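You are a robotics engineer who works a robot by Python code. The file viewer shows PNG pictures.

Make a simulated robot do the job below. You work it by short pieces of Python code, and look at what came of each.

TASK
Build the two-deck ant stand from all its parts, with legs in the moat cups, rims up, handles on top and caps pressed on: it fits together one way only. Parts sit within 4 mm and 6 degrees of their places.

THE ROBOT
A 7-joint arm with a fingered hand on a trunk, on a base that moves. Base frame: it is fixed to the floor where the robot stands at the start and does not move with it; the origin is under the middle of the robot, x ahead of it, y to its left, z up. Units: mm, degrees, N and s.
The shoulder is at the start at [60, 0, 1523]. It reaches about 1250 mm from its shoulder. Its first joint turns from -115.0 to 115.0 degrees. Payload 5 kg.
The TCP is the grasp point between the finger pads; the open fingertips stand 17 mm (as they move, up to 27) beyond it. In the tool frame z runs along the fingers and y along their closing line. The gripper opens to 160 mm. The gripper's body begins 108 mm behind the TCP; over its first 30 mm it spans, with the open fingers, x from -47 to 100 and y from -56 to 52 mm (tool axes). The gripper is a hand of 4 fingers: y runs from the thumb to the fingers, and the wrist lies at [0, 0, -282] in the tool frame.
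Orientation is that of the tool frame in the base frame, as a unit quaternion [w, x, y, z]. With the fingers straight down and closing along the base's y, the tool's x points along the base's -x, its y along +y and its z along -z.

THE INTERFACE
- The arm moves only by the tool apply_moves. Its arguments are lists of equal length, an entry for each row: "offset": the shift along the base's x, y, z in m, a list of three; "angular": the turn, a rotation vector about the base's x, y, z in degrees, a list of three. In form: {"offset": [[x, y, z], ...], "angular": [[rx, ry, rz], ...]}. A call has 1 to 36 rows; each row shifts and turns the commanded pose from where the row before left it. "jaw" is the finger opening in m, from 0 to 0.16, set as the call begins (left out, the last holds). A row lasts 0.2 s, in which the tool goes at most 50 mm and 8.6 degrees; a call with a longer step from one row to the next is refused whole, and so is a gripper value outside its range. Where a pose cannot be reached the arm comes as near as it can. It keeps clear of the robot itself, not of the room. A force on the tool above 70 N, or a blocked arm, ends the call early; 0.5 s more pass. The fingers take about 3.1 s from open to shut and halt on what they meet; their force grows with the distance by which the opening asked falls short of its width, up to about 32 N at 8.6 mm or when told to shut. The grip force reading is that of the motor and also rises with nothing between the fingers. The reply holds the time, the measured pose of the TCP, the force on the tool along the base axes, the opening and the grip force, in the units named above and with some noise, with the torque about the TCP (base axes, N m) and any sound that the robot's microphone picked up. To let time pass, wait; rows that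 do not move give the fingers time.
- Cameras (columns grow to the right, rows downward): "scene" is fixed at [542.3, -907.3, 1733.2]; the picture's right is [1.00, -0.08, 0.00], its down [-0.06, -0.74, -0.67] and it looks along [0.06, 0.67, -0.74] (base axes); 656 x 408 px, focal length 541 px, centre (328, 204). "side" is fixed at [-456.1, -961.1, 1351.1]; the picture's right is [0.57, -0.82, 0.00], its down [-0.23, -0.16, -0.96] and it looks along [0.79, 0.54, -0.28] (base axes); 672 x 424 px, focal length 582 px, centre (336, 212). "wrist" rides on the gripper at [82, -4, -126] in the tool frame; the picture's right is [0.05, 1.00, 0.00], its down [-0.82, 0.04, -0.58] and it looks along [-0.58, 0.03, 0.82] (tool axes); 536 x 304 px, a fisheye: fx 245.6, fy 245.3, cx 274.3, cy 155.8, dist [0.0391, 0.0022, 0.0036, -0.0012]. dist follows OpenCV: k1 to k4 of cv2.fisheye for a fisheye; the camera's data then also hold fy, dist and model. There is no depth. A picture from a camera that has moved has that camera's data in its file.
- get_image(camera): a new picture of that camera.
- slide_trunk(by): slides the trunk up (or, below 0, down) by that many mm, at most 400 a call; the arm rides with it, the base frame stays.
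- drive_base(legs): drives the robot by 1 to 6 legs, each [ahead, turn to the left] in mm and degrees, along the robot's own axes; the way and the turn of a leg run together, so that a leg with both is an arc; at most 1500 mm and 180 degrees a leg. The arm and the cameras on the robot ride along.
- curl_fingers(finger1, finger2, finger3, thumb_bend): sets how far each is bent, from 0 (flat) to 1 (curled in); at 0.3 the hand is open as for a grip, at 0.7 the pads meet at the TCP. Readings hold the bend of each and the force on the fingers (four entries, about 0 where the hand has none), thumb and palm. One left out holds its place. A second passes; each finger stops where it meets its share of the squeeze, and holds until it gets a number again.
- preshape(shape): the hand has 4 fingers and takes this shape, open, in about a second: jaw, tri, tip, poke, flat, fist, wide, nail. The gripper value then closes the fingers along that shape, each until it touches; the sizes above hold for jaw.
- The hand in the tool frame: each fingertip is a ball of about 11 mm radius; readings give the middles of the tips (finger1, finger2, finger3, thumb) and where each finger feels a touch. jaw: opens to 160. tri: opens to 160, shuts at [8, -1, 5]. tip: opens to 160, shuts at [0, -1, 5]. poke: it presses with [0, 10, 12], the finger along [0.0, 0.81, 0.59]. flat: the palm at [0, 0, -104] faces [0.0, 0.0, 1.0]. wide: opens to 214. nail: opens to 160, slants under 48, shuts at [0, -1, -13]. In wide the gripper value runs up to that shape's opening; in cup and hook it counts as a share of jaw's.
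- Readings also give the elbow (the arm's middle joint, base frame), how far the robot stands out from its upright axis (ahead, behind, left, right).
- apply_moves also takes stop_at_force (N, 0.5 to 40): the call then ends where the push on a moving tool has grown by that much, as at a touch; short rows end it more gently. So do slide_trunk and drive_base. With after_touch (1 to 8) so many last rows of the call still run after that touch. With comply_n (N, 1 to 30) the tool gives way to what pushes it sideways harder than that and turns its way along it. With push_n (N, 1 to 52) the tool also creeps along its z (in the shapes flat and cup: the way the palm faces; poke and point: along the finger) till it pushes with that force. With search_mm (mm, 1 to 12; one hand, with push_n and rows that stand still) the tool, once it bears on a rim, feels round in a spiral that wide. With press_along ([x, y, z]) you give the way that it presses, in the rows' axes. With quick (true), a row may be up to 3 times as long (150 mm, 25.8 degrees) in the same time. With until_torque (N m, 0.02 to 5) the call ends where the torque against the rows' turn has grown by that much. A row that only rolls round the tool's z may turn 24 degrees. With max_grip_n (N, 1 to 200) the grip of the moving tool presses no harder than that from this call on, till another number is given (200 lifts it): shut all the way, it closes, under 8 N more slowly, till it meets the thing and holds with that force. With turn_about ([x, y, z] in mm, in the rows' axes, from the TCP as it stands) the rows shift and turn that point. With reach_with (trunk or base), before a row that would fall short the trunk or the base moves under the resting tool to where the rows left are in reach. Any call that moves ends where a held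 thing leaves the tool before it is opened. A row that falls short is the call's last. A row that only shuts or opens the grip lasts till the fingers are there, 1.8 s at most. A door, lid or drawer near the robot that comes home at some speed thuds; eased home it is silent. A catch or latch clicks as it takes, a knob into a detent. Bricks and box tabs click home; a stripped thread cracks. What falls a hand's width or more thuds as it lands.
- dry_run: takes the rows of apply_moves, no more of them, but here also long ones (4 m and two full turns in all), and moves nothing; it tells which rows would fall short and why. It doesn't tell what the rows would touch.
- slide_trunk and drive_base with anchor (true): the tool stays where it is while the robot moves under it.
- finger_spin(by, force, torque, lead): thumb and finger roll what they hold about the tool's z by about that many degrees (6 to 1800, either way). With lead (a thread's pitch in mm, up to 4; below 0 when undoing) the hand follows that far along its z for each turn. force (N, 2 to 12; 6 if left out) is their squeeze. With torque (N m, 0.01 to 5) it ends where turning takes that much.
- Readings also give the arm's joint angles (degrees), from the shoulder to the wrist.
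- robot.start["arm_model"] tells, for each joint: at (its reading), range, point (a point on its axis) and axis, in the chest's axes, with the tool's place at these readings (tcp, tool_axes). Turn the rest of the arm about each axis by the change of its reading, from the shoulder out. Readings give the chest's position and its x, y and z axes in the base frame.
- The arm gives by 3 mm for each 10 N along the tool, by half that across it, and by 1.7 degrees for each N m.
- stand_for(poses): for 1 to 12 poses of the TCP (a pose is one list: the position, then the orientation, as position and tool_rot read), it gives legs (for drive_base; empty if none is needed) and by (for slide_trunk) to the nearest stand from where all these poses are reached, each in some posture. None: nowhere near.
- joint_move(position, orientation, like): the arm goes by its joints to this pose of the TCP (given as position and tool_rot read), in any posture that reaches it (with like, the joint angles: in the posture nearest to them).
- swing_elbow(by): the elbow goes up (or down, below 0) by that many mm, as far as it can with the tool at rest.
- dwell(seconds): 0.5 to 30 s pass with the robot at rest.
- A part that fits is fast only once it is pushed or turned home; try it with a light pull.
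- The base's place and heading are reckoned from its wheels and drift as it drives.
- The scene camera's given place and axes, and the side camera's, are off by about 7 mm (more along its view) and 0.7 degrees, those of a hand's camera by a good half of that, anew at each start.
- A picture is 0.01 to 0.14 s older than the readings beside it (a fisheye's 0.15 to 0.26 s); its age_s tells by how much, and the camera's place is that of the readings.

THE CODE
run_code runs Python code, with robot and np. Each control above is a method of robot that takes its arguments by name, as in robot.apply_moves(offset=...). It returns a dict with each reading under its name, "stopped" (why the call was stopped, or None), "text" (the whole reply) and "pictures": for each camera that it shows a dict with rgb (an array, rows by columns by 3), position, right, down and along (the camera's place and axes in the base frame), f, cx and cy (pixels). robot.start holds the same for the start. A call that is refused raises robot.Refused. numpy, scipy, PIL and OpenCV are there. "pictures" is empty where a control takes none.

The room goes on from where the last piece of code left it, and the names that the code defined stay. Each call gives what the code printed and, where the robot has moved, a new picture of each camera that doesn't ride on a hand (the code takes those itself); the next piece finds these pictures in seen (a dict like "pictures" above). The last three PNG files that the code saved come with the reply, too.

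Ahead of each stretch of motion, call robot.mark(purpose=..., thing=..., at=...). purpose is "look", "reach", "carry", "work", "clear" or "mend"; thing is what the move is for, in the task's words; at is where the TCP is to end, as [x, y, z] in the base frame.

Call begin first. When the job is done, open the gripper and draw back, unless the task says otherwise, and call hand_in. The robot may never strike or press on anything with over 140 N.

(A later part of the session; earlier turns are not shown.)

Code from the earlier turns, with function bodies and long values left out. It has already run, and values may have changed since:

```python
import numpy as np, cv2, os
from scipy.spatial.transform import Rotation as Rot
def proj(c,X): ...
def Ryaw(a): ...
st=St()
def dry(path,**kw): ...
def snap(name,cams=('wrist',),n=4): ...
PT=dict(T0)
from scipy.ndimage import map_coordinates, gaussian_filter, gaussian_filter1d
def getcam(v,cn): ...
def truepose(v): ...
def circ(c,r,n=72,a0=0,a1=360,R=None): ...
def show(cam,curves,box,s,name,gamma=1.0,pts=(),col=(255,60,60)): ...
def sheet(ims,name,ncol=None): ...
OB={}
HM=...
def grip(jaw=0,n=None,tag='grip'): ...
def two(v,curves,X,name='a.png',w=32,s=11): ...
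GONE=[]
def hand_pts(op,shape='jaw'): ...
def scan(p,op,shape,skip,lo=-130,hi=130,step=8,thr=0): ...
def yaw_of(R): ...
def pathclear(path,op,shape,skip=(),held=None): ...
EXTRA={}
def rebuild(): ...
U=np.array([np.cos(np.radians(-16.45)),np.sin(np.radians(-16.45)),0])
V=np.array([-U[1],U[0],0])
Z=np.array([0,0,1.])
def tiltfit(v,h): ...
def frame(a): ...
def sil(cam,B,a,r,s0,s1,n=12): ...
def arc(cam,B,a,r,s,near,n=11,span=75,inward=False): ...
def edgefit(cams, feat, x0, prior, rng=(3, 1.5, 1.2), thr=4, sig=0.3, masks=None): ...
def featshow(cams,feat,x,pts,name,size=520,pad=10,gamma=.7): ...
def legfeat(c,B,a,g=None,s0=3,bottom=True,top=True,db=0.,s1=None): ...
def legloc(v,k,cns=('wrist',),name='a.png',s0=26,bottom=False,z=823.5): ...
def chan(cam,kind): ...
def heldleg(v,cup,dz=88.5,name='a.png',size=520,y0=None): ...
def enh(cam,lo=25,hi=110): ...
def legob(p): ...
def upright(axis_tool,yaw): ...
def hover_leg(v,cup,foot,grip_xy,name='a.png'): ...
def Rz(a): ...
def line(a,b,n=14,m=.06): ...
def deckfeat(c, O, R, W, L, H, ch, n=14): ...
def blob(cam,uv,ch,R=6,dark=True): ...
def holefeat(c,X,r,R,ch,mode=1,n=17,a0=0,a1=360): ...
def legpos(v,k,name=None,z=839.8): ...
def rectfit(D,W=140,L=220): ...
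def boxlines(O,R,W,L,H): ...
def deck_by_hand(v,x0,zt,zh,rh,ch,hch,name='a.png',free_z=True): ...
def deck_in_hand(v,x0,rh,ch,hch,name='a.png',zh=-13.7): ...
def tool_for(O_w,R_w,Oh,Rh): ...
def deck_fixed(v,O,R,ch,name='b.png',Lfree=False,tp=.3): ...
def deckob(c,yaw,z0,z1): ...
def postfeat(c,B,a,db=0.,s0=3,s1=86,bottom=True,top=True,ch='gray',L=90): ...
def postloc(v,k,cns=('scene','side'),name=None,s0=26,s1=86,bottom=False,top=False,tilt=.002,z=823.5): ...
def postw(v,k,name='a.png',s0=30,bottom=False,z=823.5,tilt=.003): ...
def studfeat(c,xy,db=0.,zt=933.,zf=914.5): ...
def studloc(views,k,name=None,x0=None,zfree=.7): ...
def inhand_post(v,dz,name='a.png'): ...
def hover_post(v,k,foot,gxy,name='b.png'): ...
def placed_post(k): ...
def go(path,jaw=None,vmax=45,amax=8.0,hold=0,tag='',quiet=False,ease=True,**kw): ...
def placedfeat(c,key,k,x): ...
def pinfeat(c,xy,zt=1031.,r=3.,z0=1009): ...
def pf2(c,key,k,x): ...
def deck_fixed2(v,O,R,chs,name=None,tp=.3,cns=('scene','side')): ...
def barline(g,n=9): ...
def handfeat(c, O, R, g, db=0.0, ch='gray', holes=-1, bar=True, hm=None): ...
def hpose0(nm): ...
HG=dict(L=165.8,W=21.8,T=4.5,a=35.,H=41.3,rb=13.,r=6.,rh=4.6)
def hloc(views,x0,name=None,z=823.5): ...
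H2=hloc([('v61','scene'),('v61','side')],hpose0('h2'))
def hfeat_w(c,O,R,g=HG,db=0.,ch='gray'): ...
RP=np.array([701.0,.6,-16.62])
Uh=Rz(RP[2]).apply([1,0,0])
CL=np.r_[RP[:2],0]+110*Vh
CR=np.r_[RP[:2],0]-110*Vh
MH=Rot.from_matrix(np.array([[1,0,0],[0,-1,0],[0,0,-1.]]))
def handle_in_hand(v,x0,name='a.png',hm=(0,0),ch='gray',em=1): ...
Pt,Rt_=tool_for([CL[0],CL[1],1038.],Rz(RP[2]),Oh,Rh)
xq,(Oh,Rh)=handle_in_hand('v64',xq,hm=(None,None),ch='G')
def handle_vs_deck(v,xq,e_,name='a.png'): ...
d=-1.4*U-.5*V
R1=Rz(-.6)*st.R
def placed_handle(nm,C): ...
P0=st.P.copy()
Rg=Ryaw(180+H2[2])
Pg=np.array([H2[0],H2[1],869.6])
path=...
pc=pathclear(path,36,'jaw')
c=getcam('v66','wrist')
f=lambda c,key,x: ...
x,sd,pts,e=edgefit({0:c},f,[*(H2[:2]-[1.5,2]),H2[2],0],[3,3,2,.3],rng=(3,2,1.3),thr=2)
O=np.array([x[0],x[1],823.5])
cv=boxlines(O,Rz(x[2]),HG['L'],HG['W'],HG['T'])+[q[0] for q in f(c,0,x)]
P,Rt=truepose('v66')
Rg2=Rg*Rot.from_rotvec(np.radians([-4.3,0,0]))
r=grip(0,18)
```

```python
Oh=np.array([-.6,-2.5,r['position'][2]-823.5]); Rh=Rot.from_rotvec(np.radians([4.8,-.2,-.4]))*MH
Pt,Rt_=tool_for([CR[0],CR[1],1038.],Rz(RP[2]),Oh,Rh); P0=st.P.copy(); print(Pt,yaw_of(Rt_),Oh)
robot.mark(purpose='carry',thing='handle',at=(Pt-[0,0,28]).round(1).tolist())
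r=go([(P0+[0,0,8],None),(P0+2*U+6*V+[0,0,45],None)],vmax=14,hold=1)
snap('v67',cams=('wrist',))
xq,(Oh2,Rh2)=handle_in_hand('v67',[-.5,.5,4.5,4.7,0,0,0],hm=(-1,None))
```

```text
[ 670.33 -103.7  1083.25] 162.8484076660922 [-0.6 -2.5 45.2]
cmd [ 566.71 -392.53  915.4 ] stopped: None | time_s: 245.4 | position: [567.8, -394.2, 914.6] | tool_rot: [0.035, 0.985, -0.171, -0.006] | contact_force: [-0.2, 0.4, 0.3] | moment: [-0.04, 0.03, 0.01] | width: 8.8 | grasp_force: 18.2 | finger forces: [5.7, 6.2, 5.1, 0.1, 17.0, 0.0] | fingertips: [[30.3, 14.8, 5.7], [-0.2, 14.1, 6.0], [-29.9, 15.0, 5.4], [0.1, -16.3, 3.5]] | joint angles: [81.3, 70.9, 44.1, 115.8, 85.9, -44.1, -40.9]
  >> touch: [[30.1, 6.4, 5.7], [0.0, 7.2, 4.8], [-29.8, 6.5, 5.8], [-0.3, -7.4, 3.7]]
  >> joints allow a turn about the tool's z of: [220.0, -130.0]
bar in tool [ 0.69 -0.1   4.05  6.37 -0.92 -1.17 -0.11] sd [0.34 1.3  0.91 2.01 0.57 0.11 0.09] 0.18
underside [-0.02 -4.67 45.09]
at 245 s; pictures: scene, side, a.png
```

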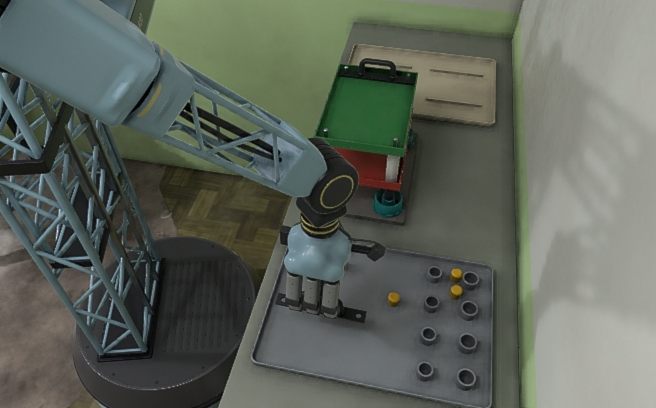

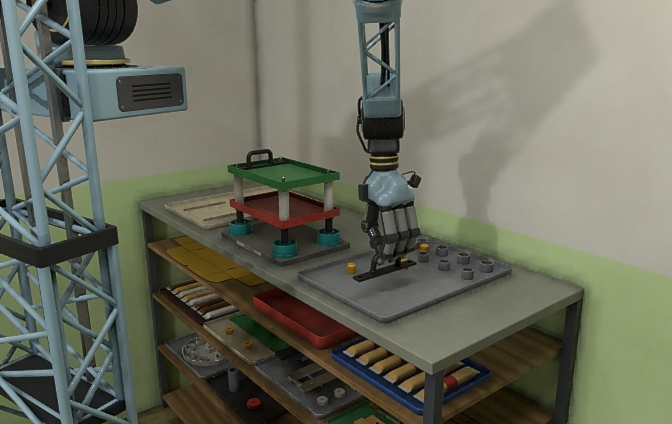

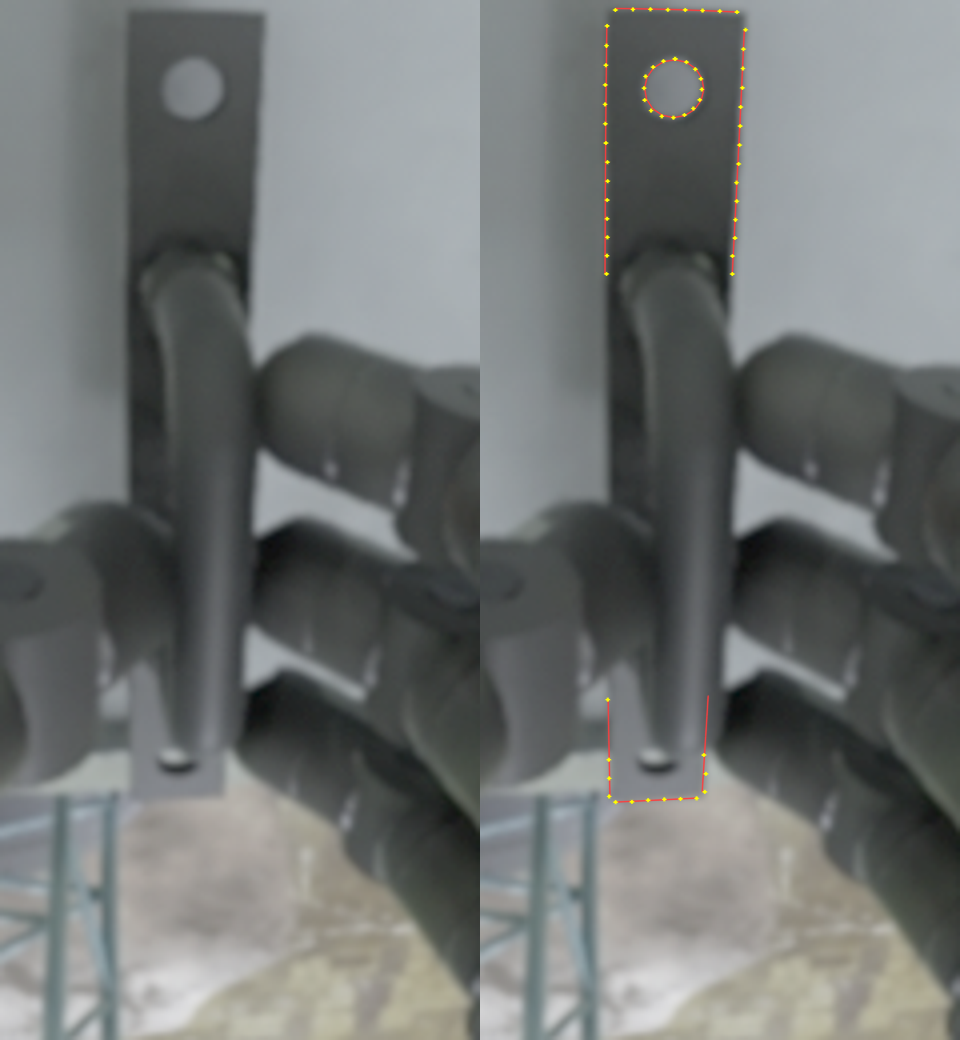

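```python
Oh=Oh2; Rh=Rot.from_rotvec(np.radians([6.3,-.6,-1.17]))*MH
Pt,Rt_=tool_for(np.r_[CR[:2],1038.]-1.*U,Rz(RP[2]),Oh,Rh); P0=st.P.copy(); print(Pt,yaw_of(Rt_))
path=[(P0+[8,20,60],None),(P0+[40,110,155],Rt_),(Pt-75*V+[0,0,17],Rt_),(Pt-24*V+[0,0,15],Rt_),(Pt,Rt_)]
dry(path)
r=go(path,vmax=42,hold=2)
snap('v68',cams=('wrist','scene','side'))
O,R,y=handle_vs_deck('v68',np.r_[xq[:4],-.6,xq[5:]],-1)
two('v68',[],[*CR[:2],1040],'c.png',w=55,s=7)
```

```text
[ 668.19 -104.08 1083.32] 161.98277003082686
11 rows: every row is in reach
fingertips at the last pose, as now bent (base frame): [[692.0, -129.0, 1079.0], [663.0, -120.0, 1079.0], [634.0, -112.0, 1078.0], [673.0, -91.0, 1077.0]]
cmd [ 668.19 -104.08 1083.32] stopped: None | time_s: 248.3 | position: [667.4, -105.6, 1082.8] | tool_rot: [0.056, 0.986, -0.154, -0.003] | contact_force: [0.7, 0.4, -0.7] | moment: [-0.02, -0.01, -0.01] | width: 8.9 | grasp_force: 18.0 | finger forces: [5.8, 6.2, 5.1, 0.0, 17.1, 0.0] | fingertips: [[30.3, 14.8, 5.7], [-0.2, 14.1, 6.0], [-29.9, 15.0, 5.4], [0.1, -16.3, 3.5]] | joint angles: [57.8, 57.8, 60.6, 127.5, 100.2, -55.1, -14.4]
  >> mean force: [-0.41, 0.23, -0.42]
  >> touch: [[30.4, 6.4, 5.6], [0.2, 5.6, 5.0], [-29.7, 7.3, 5.4], [-0.6, -6.0, 4.9]]
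  >> joints allow a turn about the tool's z of: [230.0, -160.0]
plate [ 668.38 -106.41 1037.28] [ -0.03   0.06 -16.4 ] bias 0.6105154844328826 sd [0.25 0.14 0.11 0.1 ] 0.13
deck [698.33   0.86 -16.22  -1.41   1.41] sd [0.59 0.85 0.15 1.29 0.83] 0.14
pin-hole 1 [-0.72  1.86]  in U,V [-1.21  1.58]
pin-hole -1 [-0.84  1.43]  in U,V [-1.21  1.14]
at 248 s; pictures: scene, side, a.png, b.png, c.png
```

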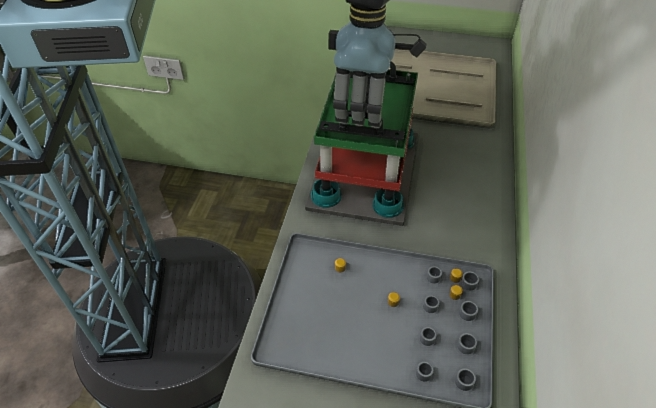

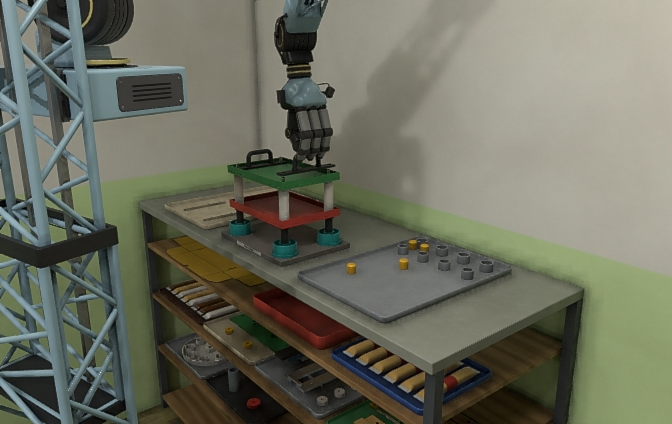

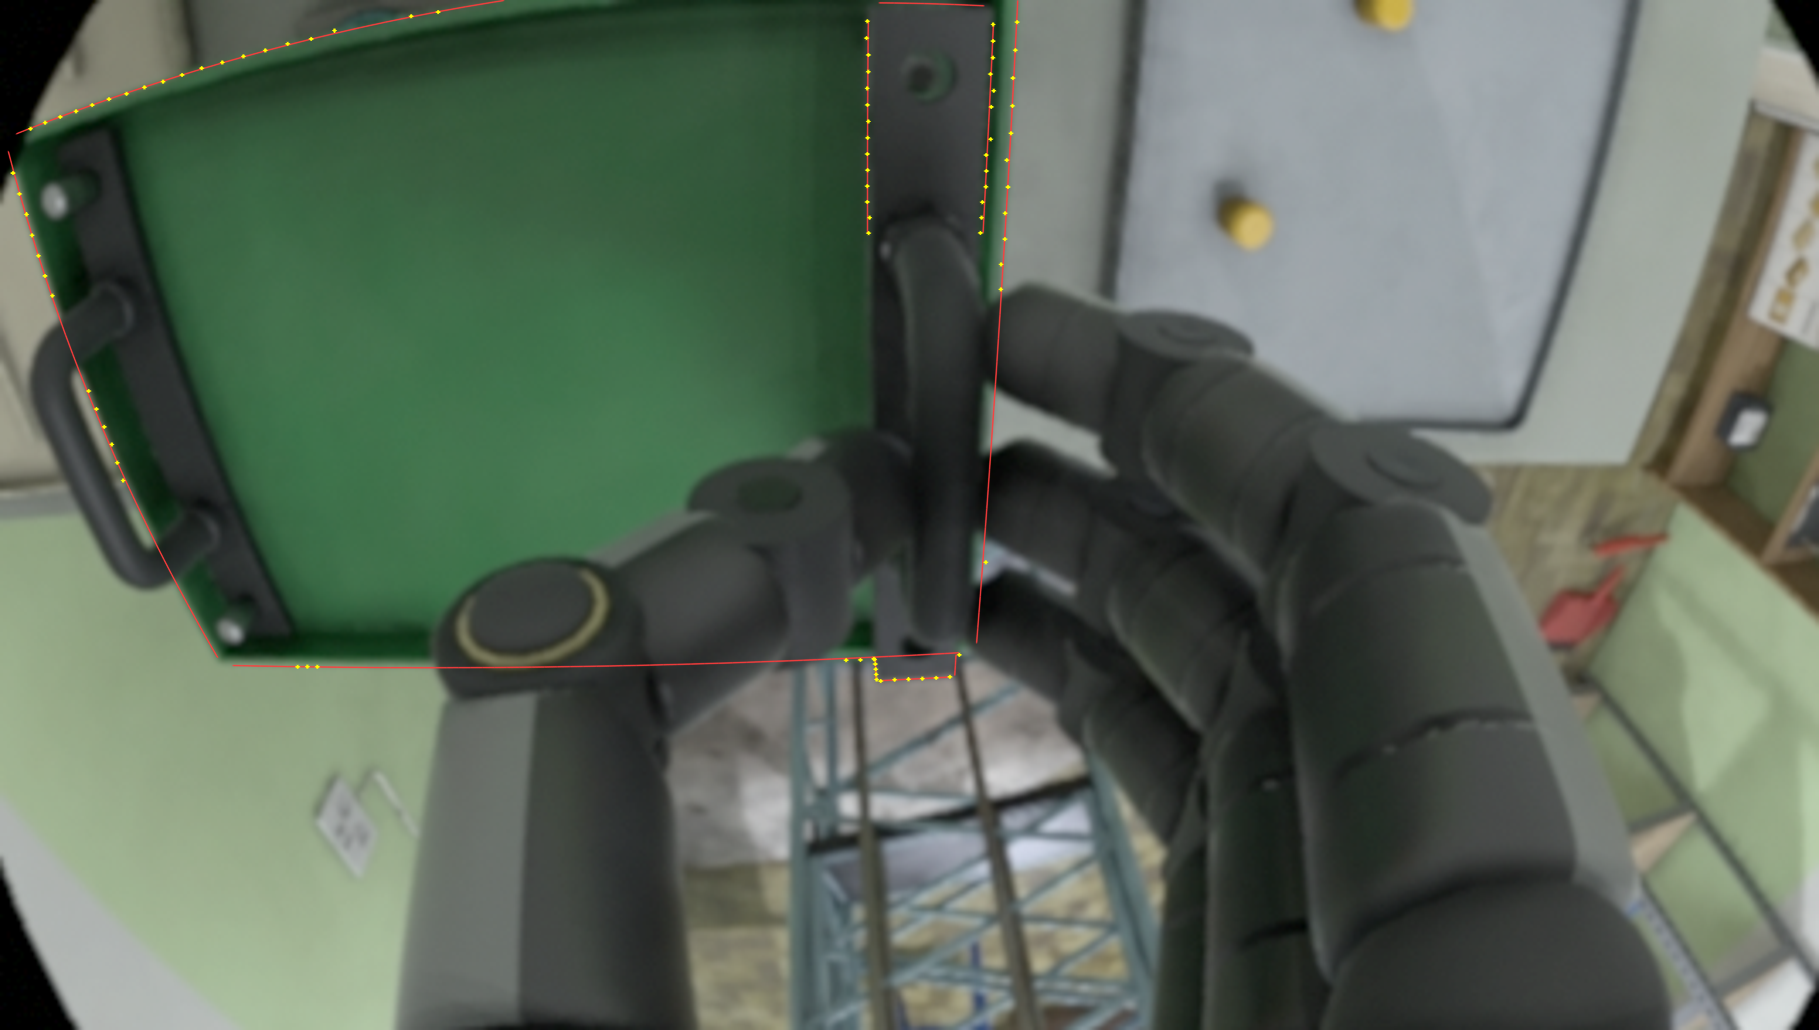

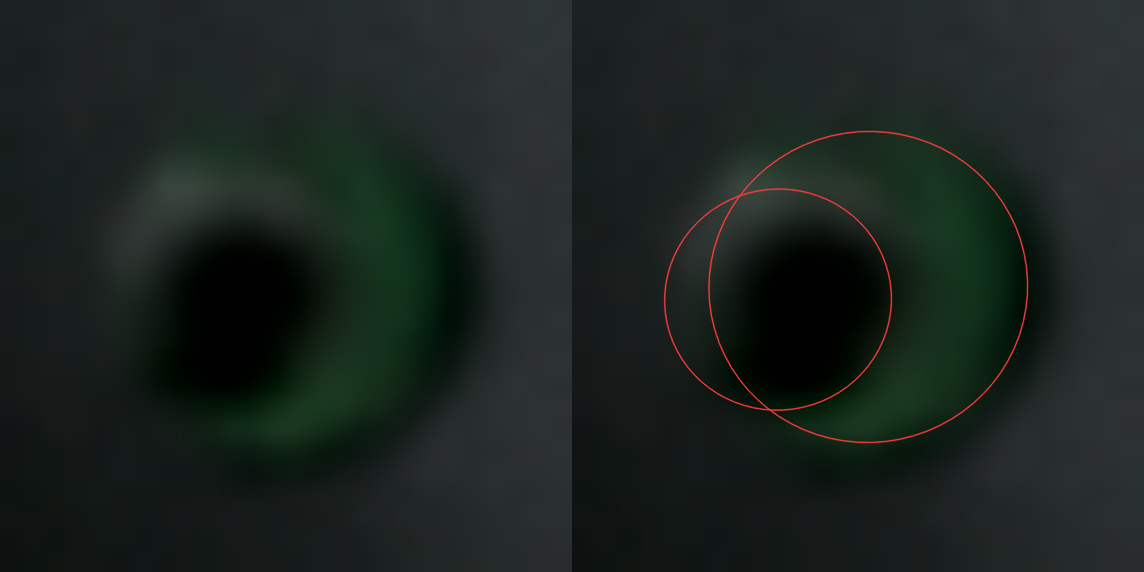

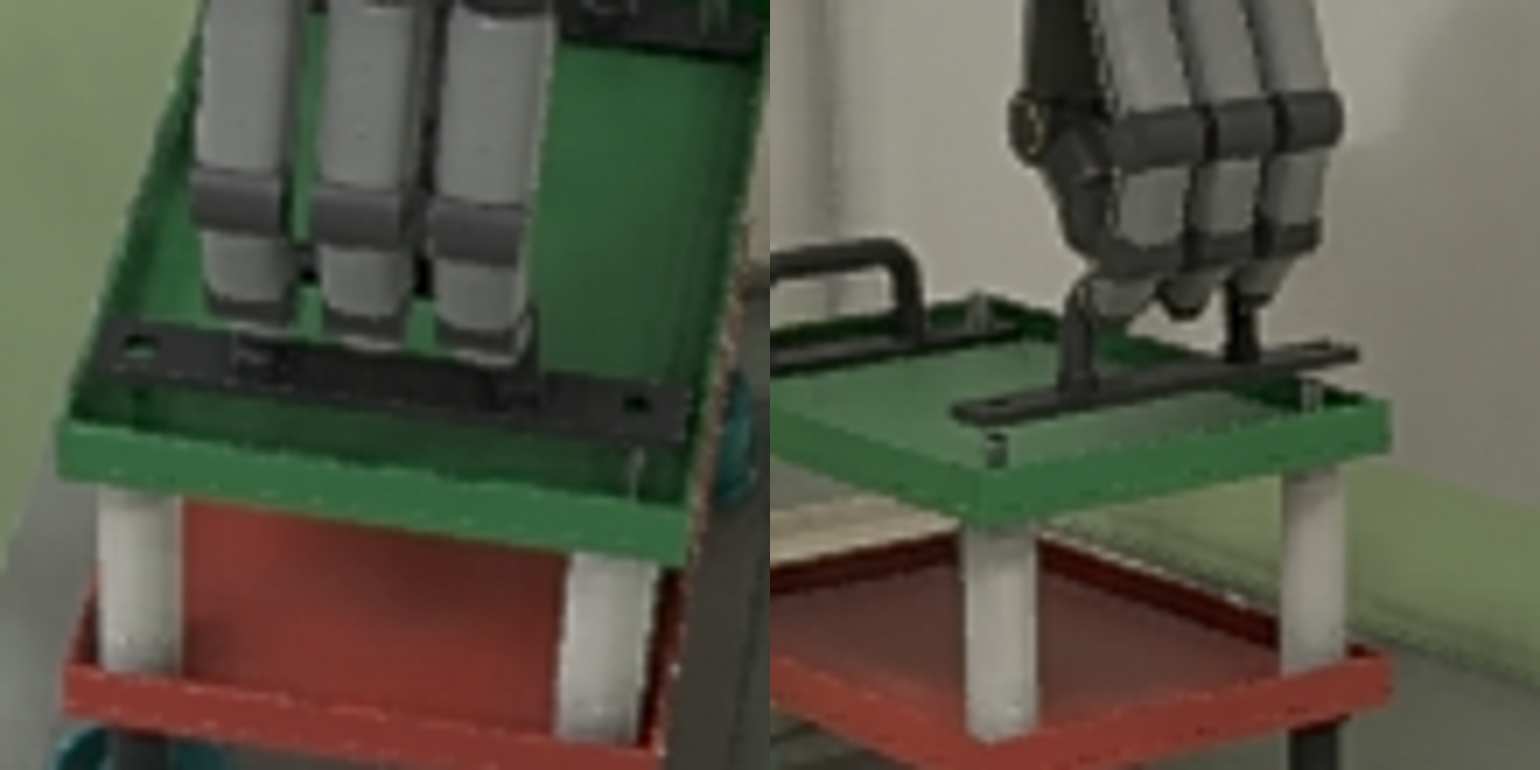

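```python
P0=st.P.copy(); d=-1.*U+.6*V
r=go([(P0+d+[0,0,-3],None),(P0+d+[0,0,-30.5],None)],vmax=3,ease=False,stop_at_force=3)
print('underside z',r['position'][2]-45.3)
snap('v69',cams=('wrist','scene','side'))
c=getcam('v69','wrist'); show(c,[],(120,0,420,260),4,'a.png',.7)
two('v69',[],[*CR[:2],1030],'b.png',w=55,s=7)
```

```text
cmd [ 667.4  -103.22 1056.3 ] stopped: stopped in row 11: the force on the tool changed by as much as was asked; the commanded pose now lies on the row's line, as far along as the tool got | time_s: 251.1 | position: [668.1, -105.9, 1056.3] | tool_rot: [0.056, 0.986, -0.154, -0.003] | contact_force: [0.1, -0.3, 0.8] | moment: [0.02, 0.03, -0.01] | width: 8.8 | grasp_force: 17.8 | finger forces: [6.2, 6.1, 5.3, 0.1, 17.6, 0.0] | fingertips: [[29.8, 12.9, 5.6], [-0.2, 14.1, 6.0], [-29.9, 15.0, 5.4], [0.1, -16.3, 3.5]] | joint angles: [56.3, 59.7, 57.8, 127.3, 97.0, -53.9, -12.3]
  >> touch: [[29.6, 5.6, 5.5], [0.0, 6.0, 4.7], [-30.8, 7.2, 5.5], [0.4, -7.7, 3.6]]
  >> joints allow a turn about the tool's z of: [230.0, -160.0]
  >> stopped in row 11: the force on the tool changed by as much as was asked; the commanded pose now lies on the row's line, as far along as the tool got
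underside z 1011.0
at 251 s; pictures: scene, side, a.png, b.png
```

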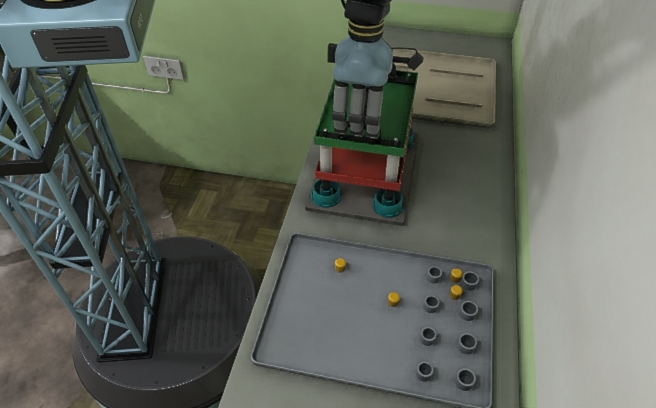

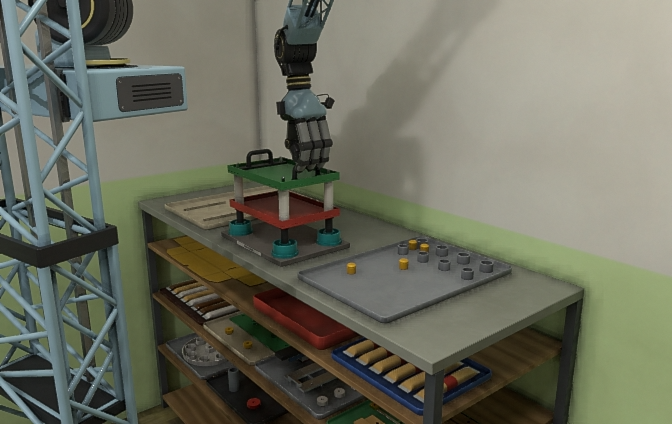

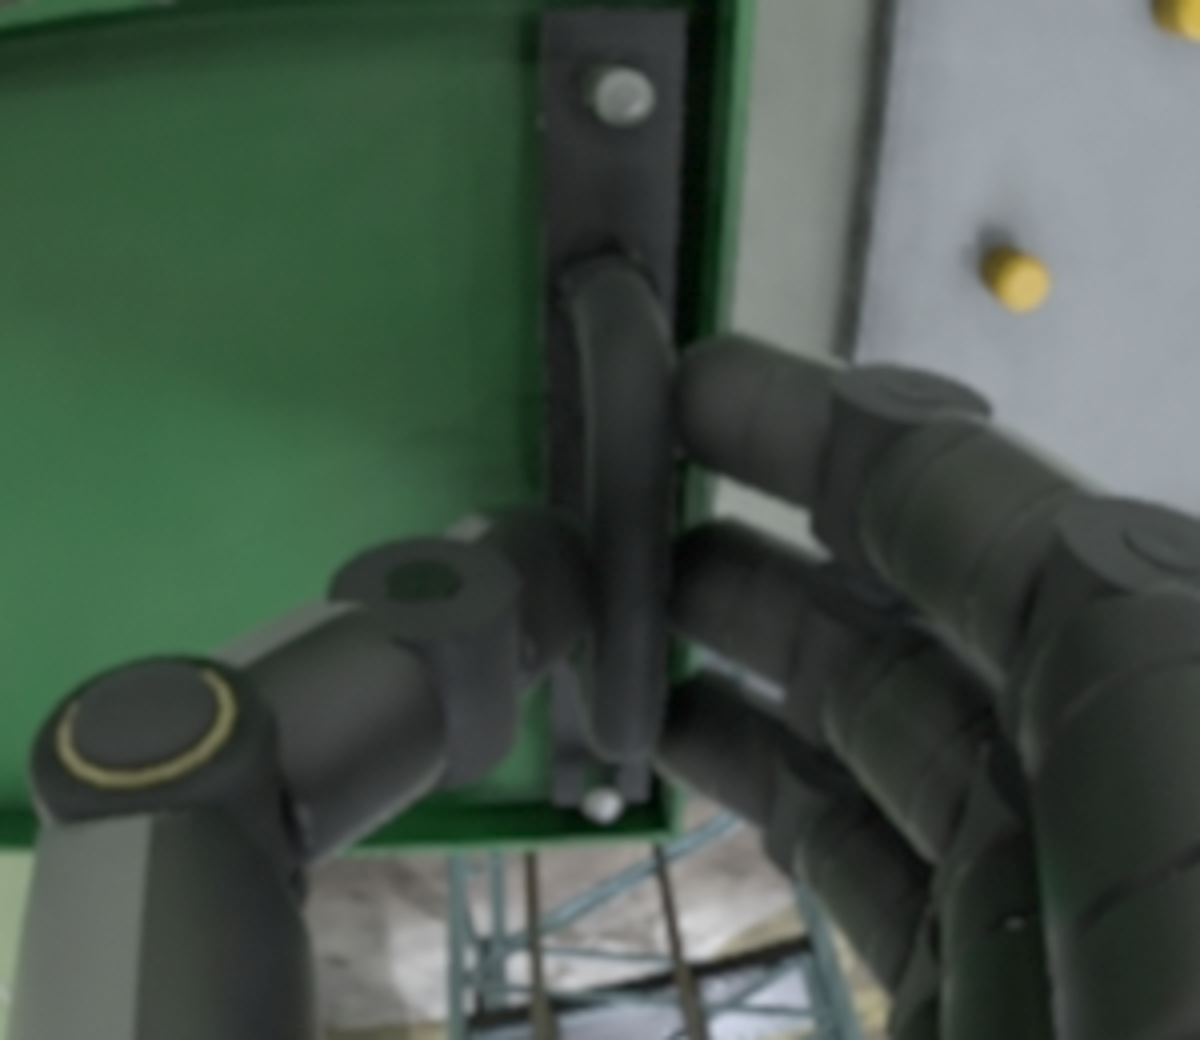

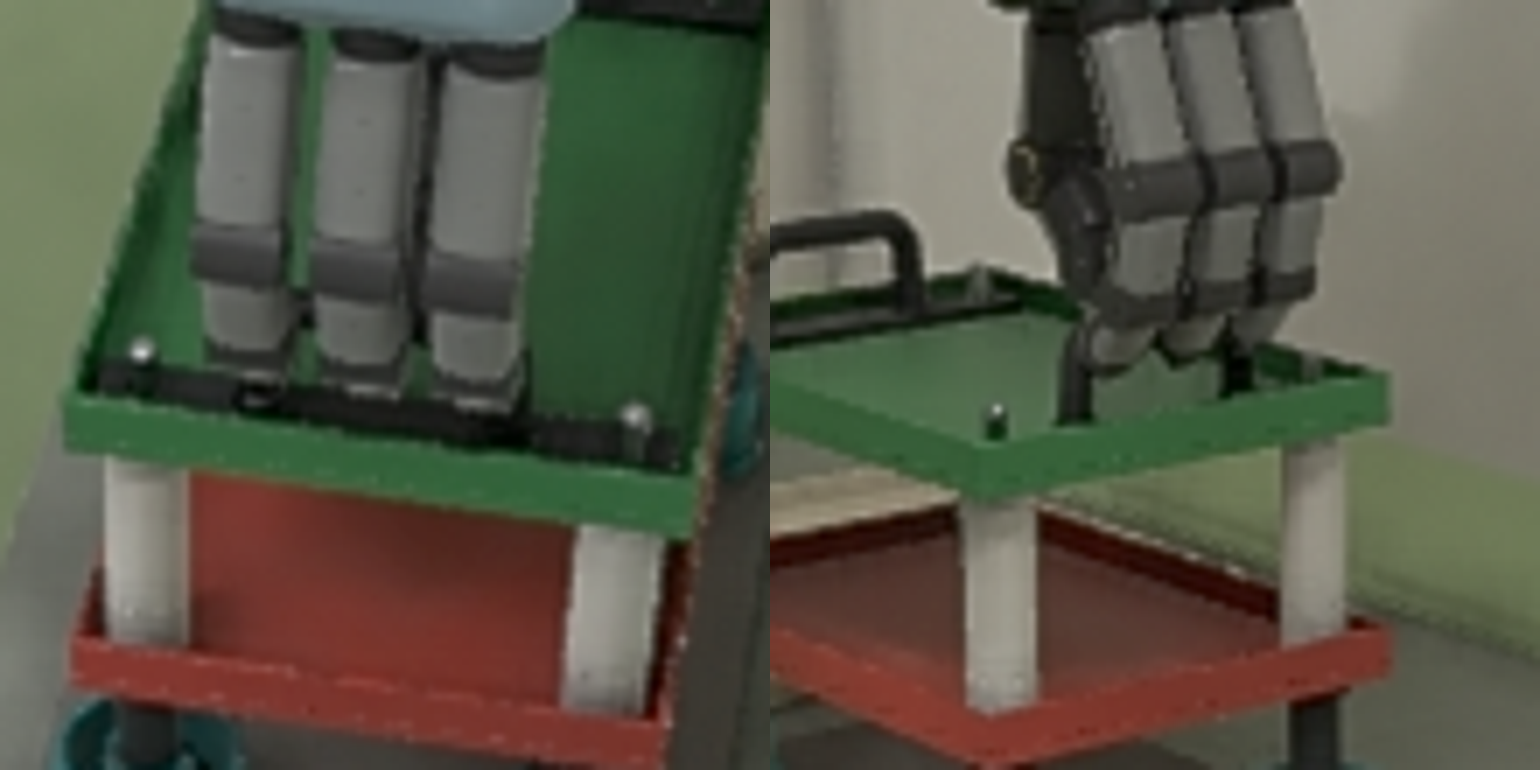

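```python
CG=dict(r=10.,H=20.5)
def capfeat(c,B,a,r,H,db=0.,ch='yellow',bottom=True):
    F=sil(c,B,a,r+db,2,H-3,6)+arc(c,B,a,r+db-.6,H,False,11,75)
    if bottom: F+=arc(c,B,a,r+db,0,True,11,75)
    return [(X,O,ch,-1) for X,O in F]
CAP={}
vs={'capA':[('v46','wrist'),('v62','wrist')],'capB':[('v49','wrist'),('v51','wrist')],'capC':[('v46','wrist')],'capD':[('v46','wrist'),('v49','wrist')]}
ims=[]
for k in('capA','capB','capC','capD'):
    cams={q:getcam(*q) for q in[('v69','scene'),('v69','side')]+vs[k]}
    def f(c,key,x): return capfeat(c,np.array([x[0],x[1],823.5]),Z,10,x[2],x[{'scene':3,'side':4,'wrist':5}[key[1]]],bottom=not(key[1]=='side' and k in('capC','capD')))
    x,sd,pts,e=edgefit(cams,f,[*PT[k][:2],20.5,.5,.5,.5],[4,4,2,1,1,1],rng=(4,2,1.3),thr=5); print(k,x,sd,round(e,2)); CAP[k]=x[:2]; PT[k][:2]=x[:2]
    for key,c in cams.items():
        m=proj(c,[*x[:2],834])[0]; w=12 if key[1]!='wrist' else 24; ims.append(show(c,[q[0] for q in f(c,key,x)],(m[0]-w,m[1]-w,m[0]+w,m[1]+w),120/w,None,.8,pts[key]))
    if len(cams)==3: ims.append(np.zeros_like(ims[-1]))
sheet(ims,'a.png',8)
GONE.append('h2'); placed_handle('HR',CR)
for v,nm in(('v46','b.png'),('v49','c.png')):
    c=getcam(v,'wrist'); cv=[]
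    for k in('holdL','holdP','hL1','hP1','capC','capD'):
        cc,r_,z0,z1=OB[k][0]; cv.append(circ([*cc,z1],r_))
    cv.append(np.array([[*l[0],834.3] for l in OB['tray'][:240]]))
    m=proj(c,[*CAP['capC'],840])[0]; show(c,cv,(m[0]-70,m[1]-80,m[0]+70,m[1]+60),7,nm,.8)
```

```text
capA [ 616.07 -273.1    20.03   -0.09   -0.42    0.72] [0.12 0.2  0.51 0.25 0.33 0.12] 0.16
capB [ 710.81 -361.47   19.29    0.07   -0.29    0.42] [0.12 0.16 0.4  0.22 0.4  0.11] 0.11
capC [ 843.53 -316.83   20.17   -0.14   -0.38    0.17] [0.24 0.16 0.38 0.23 0.35 0.18] 0.11
capD [ 833.83 -355.47   19.66    0.08    0.12    0.28] [0.16 0.14 0.34 0.25 0.41 0.14] 0.11
at 251 s; pictures: a.png, b.png, c.png
```

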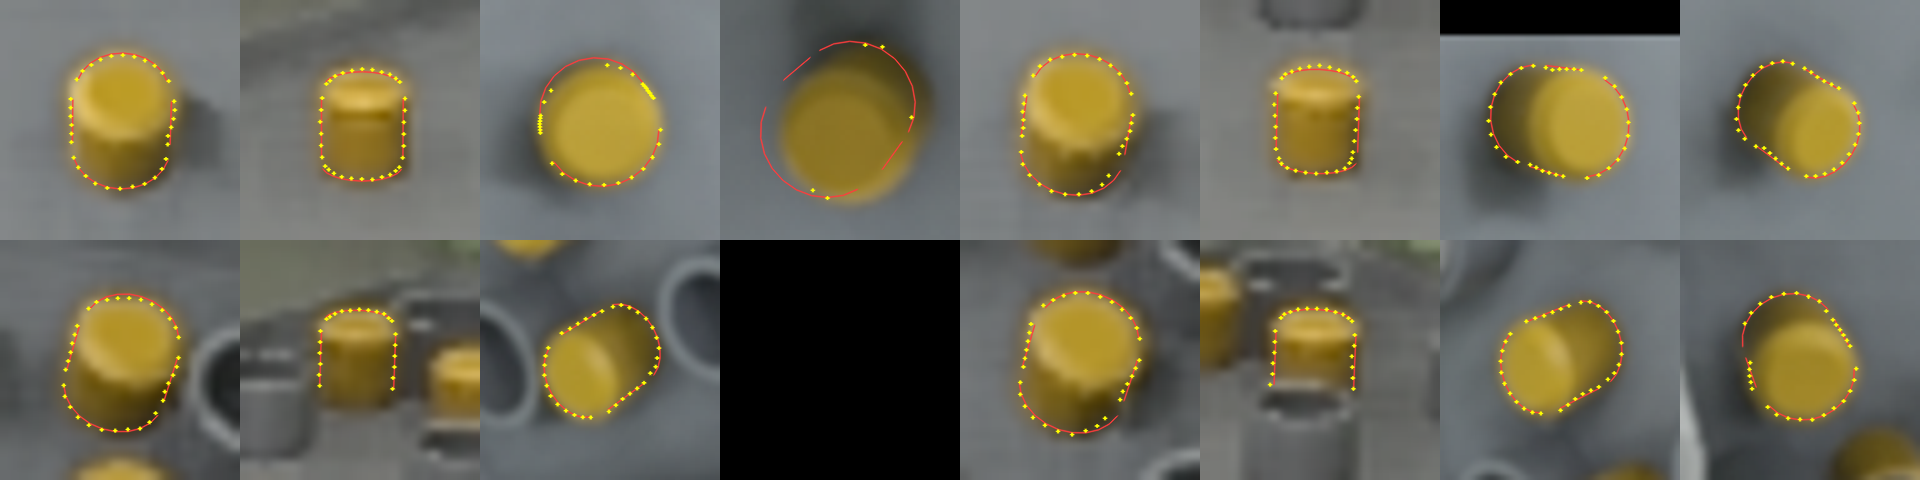

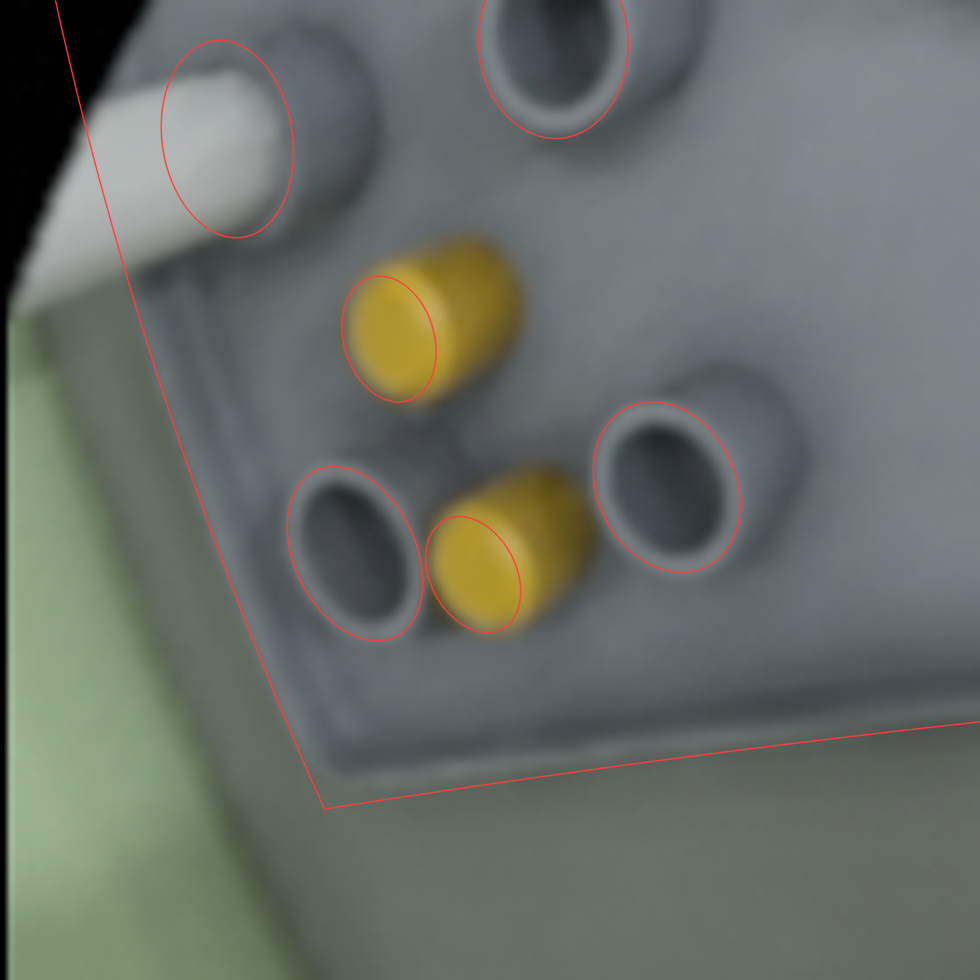

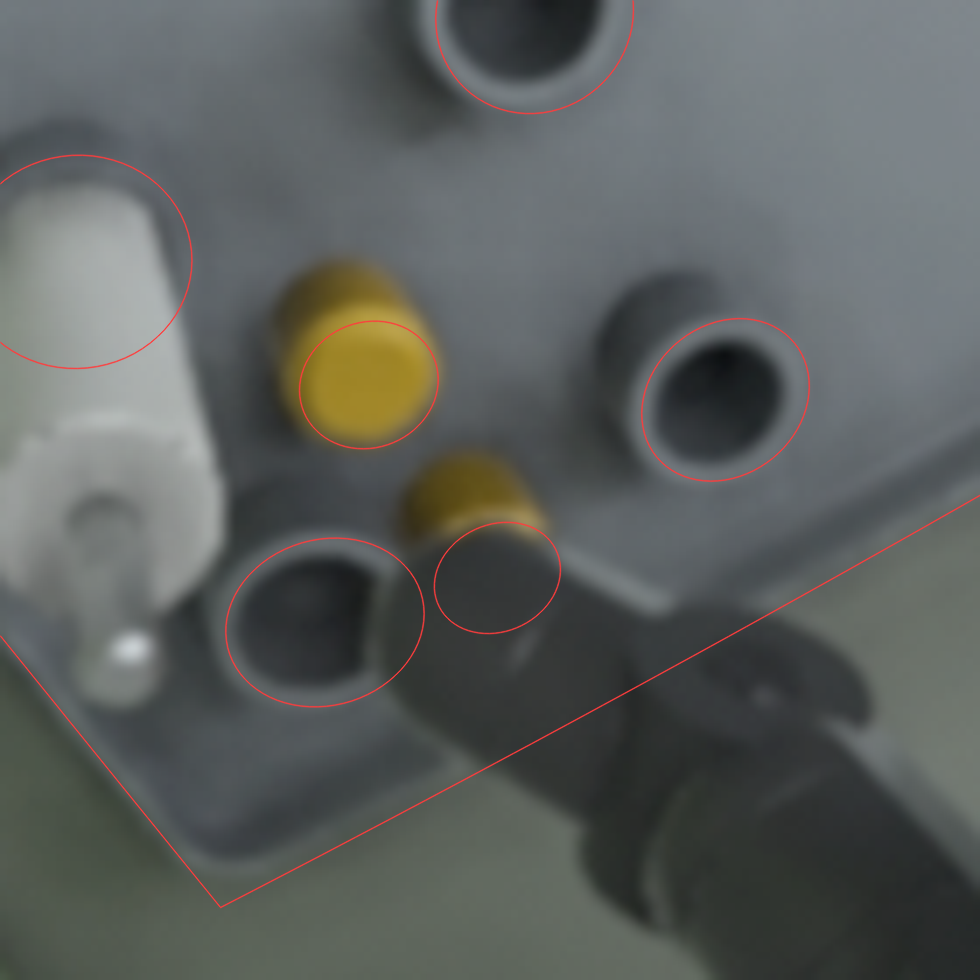

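```python
PT['holdP'][:2]+= [1.,0.]; PT['holdL'][:2]+=[.5,-.5]
GONE+= [k for k in('legF','leg1','leg2','leg3') if k not in GONE]; rebuild()
for k in('capA','capB','capC','capD'): OB[k]=[(CAP[k],10,823.5,843.5)]
OB['tray']=[(p-3*V[:2] if i<120 else p,r_,z0,z1) for i,(p,r_,z0,z1) in enumerate(OB['tray'])]
for k,sk in(('capA',()),('capB',()),('capD',()),('capC',()),('capC',('capD',))):
    scan([*CAP[k],844.3],32,'tip',(k,)+sk,lo=0,hi=270,step=8,thr=-.5)
```

```text
tip ('capA',) [(0, 12.2, 'tray'), (8, 5.4, 'tray'), (32, 2.6, 'tray'), (40, 2.8, 'tray'), (48, 0.1, 'tray'), (64, 0.0, 'tray'), (72, 2.2, 'tray'), (80, 2.0, 'tray'), (88, 2.0, 'tray'), (96, 2.0, 'tray'), (104, 2.3, 'tray'), (112, 4.3, 'tray'), (120, 9.1, 'tray'), (128, 16.7, 'tray'), (136, 17.9, 'tray'), (144, 16.3, 'tray'), (152, 15.2, 'tray'), (160, 14.6, 'tray'), (168, 14.6, 'tray'), (176, 15.1, 'tray'), (184, 16.2, 'tray'), (192, 17.8, 'tray'), (200, 8.7, 'capB'), (224, 9.1, 'capB'), (232, 6.1, 'capB'), (256, 12.3, 'capB'), (264, 0.9, 'tray')]
tip ('capB',) [(0, 2.1, 'tray'), (8, 2.3, 'tray'), (16, 3.2, 'tray'), (24, 2.2, 'capA'), (40, 2.9, 'capA'), (48, 12.4, 'capA'), (56, 0.1, 'capA'), (72, 5.3, 'capA'), (80, 12.3, 'hL1'), (88, 13.2, 'hL1'), (96, 15.2, 'hL1'), (104, 18.1, 'hL1'), (112, 21.8, 'hL1'), (120, 25.9, 'hL1'), (128, 30.3, 'hL1'), (136, 34.8, 'hL1'), (144, 39.2, 'hL1'), (152, 41.5, 'hL3'), (160, 26.8, 'hL3'), (168, 12.9, 'hL3'), (176, 4.4, 'hL2'), (208, 0.7, 'hL2'), (248, 1.3, 'capD')]
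tip ('capD',) [(64, 2.5, 'holdL'), (240, 2.0, 'holdL'), (248, 5.5, 'holdL'), (256, 6.1, 'holdP'), (264, 1.6, 'holdP')]
tip ('capC',) []
tip ('capC', 'capD') [(0, -0.2, 'tray'), (136, 0.3, 'tray')]
at 251 s; pictures: none, as the robot has not moved
```

```python
print(HM)
tc=np.array([[*l[0],834.3] for l in OB['tray'][:120]]); dd=np.linalg.norm(tc[:,:2]-CAP['capC'],axis=1); print('rim dist now',dd.min())
# brightness profile across the rim, at its top height, next to capC
for v,cn in(('v46','wrist'),('v49','wrist'),('v69','scene'),('v69','side')):
    c=getcam(v,cn); A,B=tc[0],tc[-1]; t=frame(B-A); n=np.array([-t[1],t[0],0]); base=tc[dd.argmin()]
    ss=np.arange(-10,10.1,1.); pr=[]
    for s in ss:
        X=base+n*s+np.outer(np.linspace(-70,-25,12) if v=='v49' else np.linspace(-40,10,12),t); uv=proj(c,X); pr.append(map_coordinates(chan(c,'gray'),[uv[:,1]-.5,uv[:,0]-.5],order=1).mean())
    print(v,cn,np.round(pr).astype(int))
print('rim yaw',np.degrees(np.arctan2(t[1],t[0])))
c=getcam('v69','scene'); cv=[circ([*OB[k][0][0],844],OB[k][0][1]) for k in('holdL','holdP','hL1','hP1')]+[tc]
show(c,cv,(415,250,505,325),14,'a.png',.7)
```

```text
{'f': {160: [(72, -57), (86.6, -17), (90, 6.5)], 75: [(70, -55), (62.5, -13), (48.5, 6)], 0: [(56, -47), (32, -10), (11, 6)]}, 't': {160: [(64, -61), (83, -21), (92, 3.5)], 75: [(65, -62), (53.5, -22), (49.5, 4)], 0: [(54, -55), (28, -18), (13, 4)]}}
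rim dist now 38.33652330313723
v46 wrist [73 71 67 63 59 58 58 61 68 76 82 81 76 73 72 74 75 76 77 78 79]
v49 wrist [71 66 63 60 59 59 60 62 65 69 71 71 70 69 68 67 67 67 67 68 68]
v69 scene [72 69 67 65 65 67 70 75 83 92 95 92 89 88 87 88 90 91 92 92 92]
v69 side [61 62 63 64 65 67 70 73 77 80 83 86 88 89 89 90 89 89 89 88 88]
rim yaw -15.677356970462897
at 251 s; pictures: a.png
```

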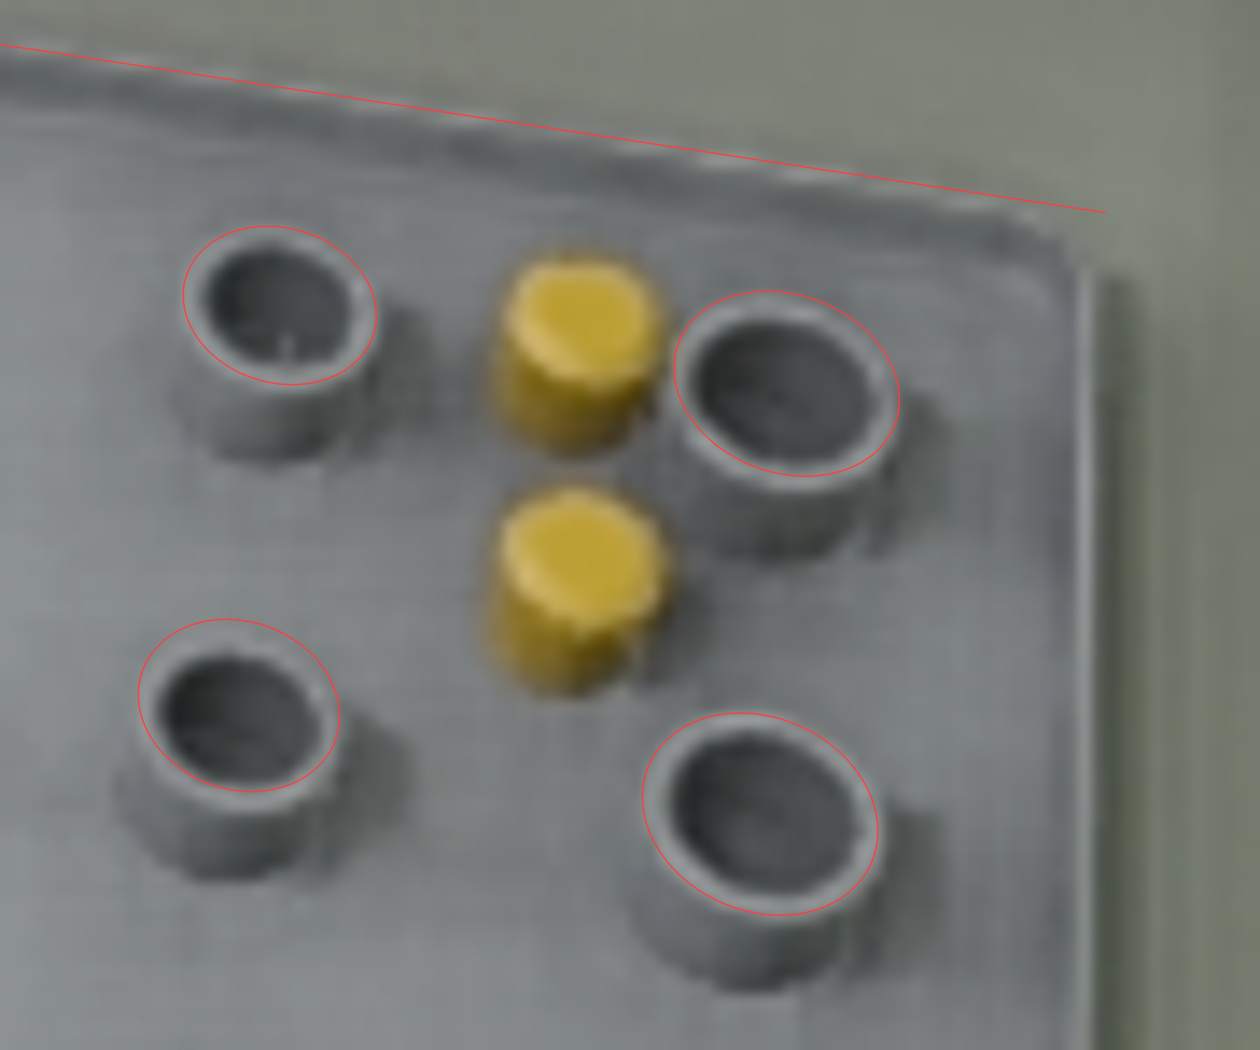

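```python
PT['holdP'][:2]=[868.1,-332.0]; PT['holdL'][:2]=[800.,-312.8]; PT['leg1'][:2]=[781.4,-377.8]; PT['post1'][:2]=[847.4,-398.4]
_rb=rebuild
def rebuild():
    _rb()
    for k in CAP:
        if k not in GONE: OB[k]=[(CAP[k],10,823.5,843.5)]
    OB['tray']=[(p-3*V[:2] if i<120 else p-3*U[:2] if i<240 else p,r_,z0,z1) for i,(p,r_,z0,z1) in enumerate(OB['tray'])]
rebuild()
def clr2(p,R,op,skip):
    H=hand_pts(op,'tip'); out=[]
    idle=[]
    for x in(30,-30):
        for K in([(39,-109,13),(82,-66,12),(109,-34,12),(125,-14,11)],[(39,-109,13),(79,-63,12),(101,-26,12),(110,-3,11)]):
            for a,b in zip(K[:-1],K[1:]): idle+=[(x,*(np.array(a)*(1-t)+np.array(b)*t)) for t in np.linspace(0,1,7)]
    for G in(H[(H[:,0]==0)&(H[:,1]>0)],H[(H[:,0]==0)&(H[:,1]<0)],np.array(idle)):
        W=np.array(p)+R.apply(G[:,:3]); best=(1e9,None)
        for k,L in OB.items():
            if k in skip: continue
            c=np.array([l[0] for l in L]); r=np.array([l[1] for l in L]); z1=np.array([l[3] for l in L])
            d=(np.hypot(np.maximum(np.linalg.norm(W[:,None,:2]-c[None],axis=2)-r,0),np.maximum(W[:,2:3]-z1,0))-G[:,3:4]).min()
            if d<best[0]: best=(round(float(d),1),k)
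        out.append(best)
    return out
AXC=np.array([0,-5.,80.])
for k,sk in(('capD',()),('capC',('capD',)),('capA',()),('capB',('capA',))):
    print(k)
    for yw in range(0,272,8):
        R=upright(AXC,yw); o=clr2(np.r_[CAP[k],839.4]-R.apply([0,0,5]),R,30,(k,)+sk)
        if min(o[0][0],o[1][0])>.5 and o[2][0]>-3 and (k in('capC','capD') or 100<yw<200): print('  ',yw,o)
```

```text
capD
   64 [(3.9, 'holdL'), (4.4, 'hP1'), (11.1, 'capB')]
   72 [(8.1, 'holdL'), (5.0, 'holdP'), (0.8, 'capB')]
   80 [(9.6, 'hL1'), (0.9, 'holdP'), (-0.2, 'capB')]
   240 [(4.4, 'hP1'), (1.0, 'holdL'), (25.2, 'tray')]
   248 [(8.8, 'hP1'), (4.6, 'holdL'), (30.8, 'tray')]
   256 [(5.3, 'holdP'), (8.7, 'holdL'), (31.9, 'tray')]
   264 [(1.0, 'holdP'), (6.3, 'hL1'), (26.7, 'tray')]
capC
   120 [(1.6, 'holdL'), (1.1, 'holdP'), (5.4, 'hL1')]
   128 [(5.9, 'holdL'), (2.3, 'tray'), (8.8, 'hL1')]
capA
   104 [(58.8, 'tray'), (28.9, 'tray'), (9.2, 'tray')]
   112 [(61.8, 'tray'), (25.3, 'tray'), (10.7, 'tray')]
   120 [(64.5, 'tray'), (22.2, 'tray'), (14.4, 'tray')]
   128 [(66.9, 'tray'), (19.5, 'tray'), (20.9, 'tray')]
   136 [(68.8, 'tray'), (17.3, 'tray'), (29.8, 'tray')]
   144 [(70.3, 'tray'), (15.7, 'tray'), (40.9, 'tray')]
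   152 [(71.3, 'tray'), (14.6, 'tray'), (53.7, 'tray')]
   160 [(71.8, 'tray'), (14.0, 'tray'), (67.7, 'tray')]
   168 [(71.9, 'tray'), (14.0, 'tray'), (70.7, 'capB')]
   176 [(71.4, 'tray'), (14.6, 'tray'), (55.7, 'capB')]
   184 [(70.4, 'tray'), (15.6, 'tray'), (40.3, 'capB')]
   192 [(68.9, 'tray'), (17.2, 'tray'), (25.0, 'capB')]
capB
   104 [(72.9, 'hL1'), (18.4, 'hL1'), (84.1, 'tray')]
   112 [(71.4, 'hL1'), (22.3, 'hL1'), (73.1, 'tray')]
   120 [(69.7, 'hL1'), (26.7, 'hL1'), (64.1, 'tray')]
   128 [(67.6, 'hL1'), (31.3, 'hL1'), (57.2, 'tray')]
   136 [(65.2, 'hL1'), (35.9, 'hL1'), (52.5, 'tray')]
   144 [(62.5, 'hL1'), (40.4, 'hL1'), (49.9, 'tray')]
   152 [(58.2, 'hL2'), (44.7, 'hL1'), (42.5, 'hL3')]
   160 [(52.4, 'hL2'), (48.4, 'hL1'), (29.1, 'hL3')]
   168 [(46.8, 'hL2'), (52.1, 'hL1'), (18.7, 'hL3')]
   176 [(41.7, 'hL2'), (55.6, 'hL1'), (13.6, 'hL3')]
   184 [(37.2, 'hL2'), (58.9, 'hL1'), (6.1, 'hL2')]
   192 [(33.5, 'hL2'), (61.9, 'hL1'), (0.5, 'hL2')]
at 251 s; pictures: none, as the robot has not moved
```

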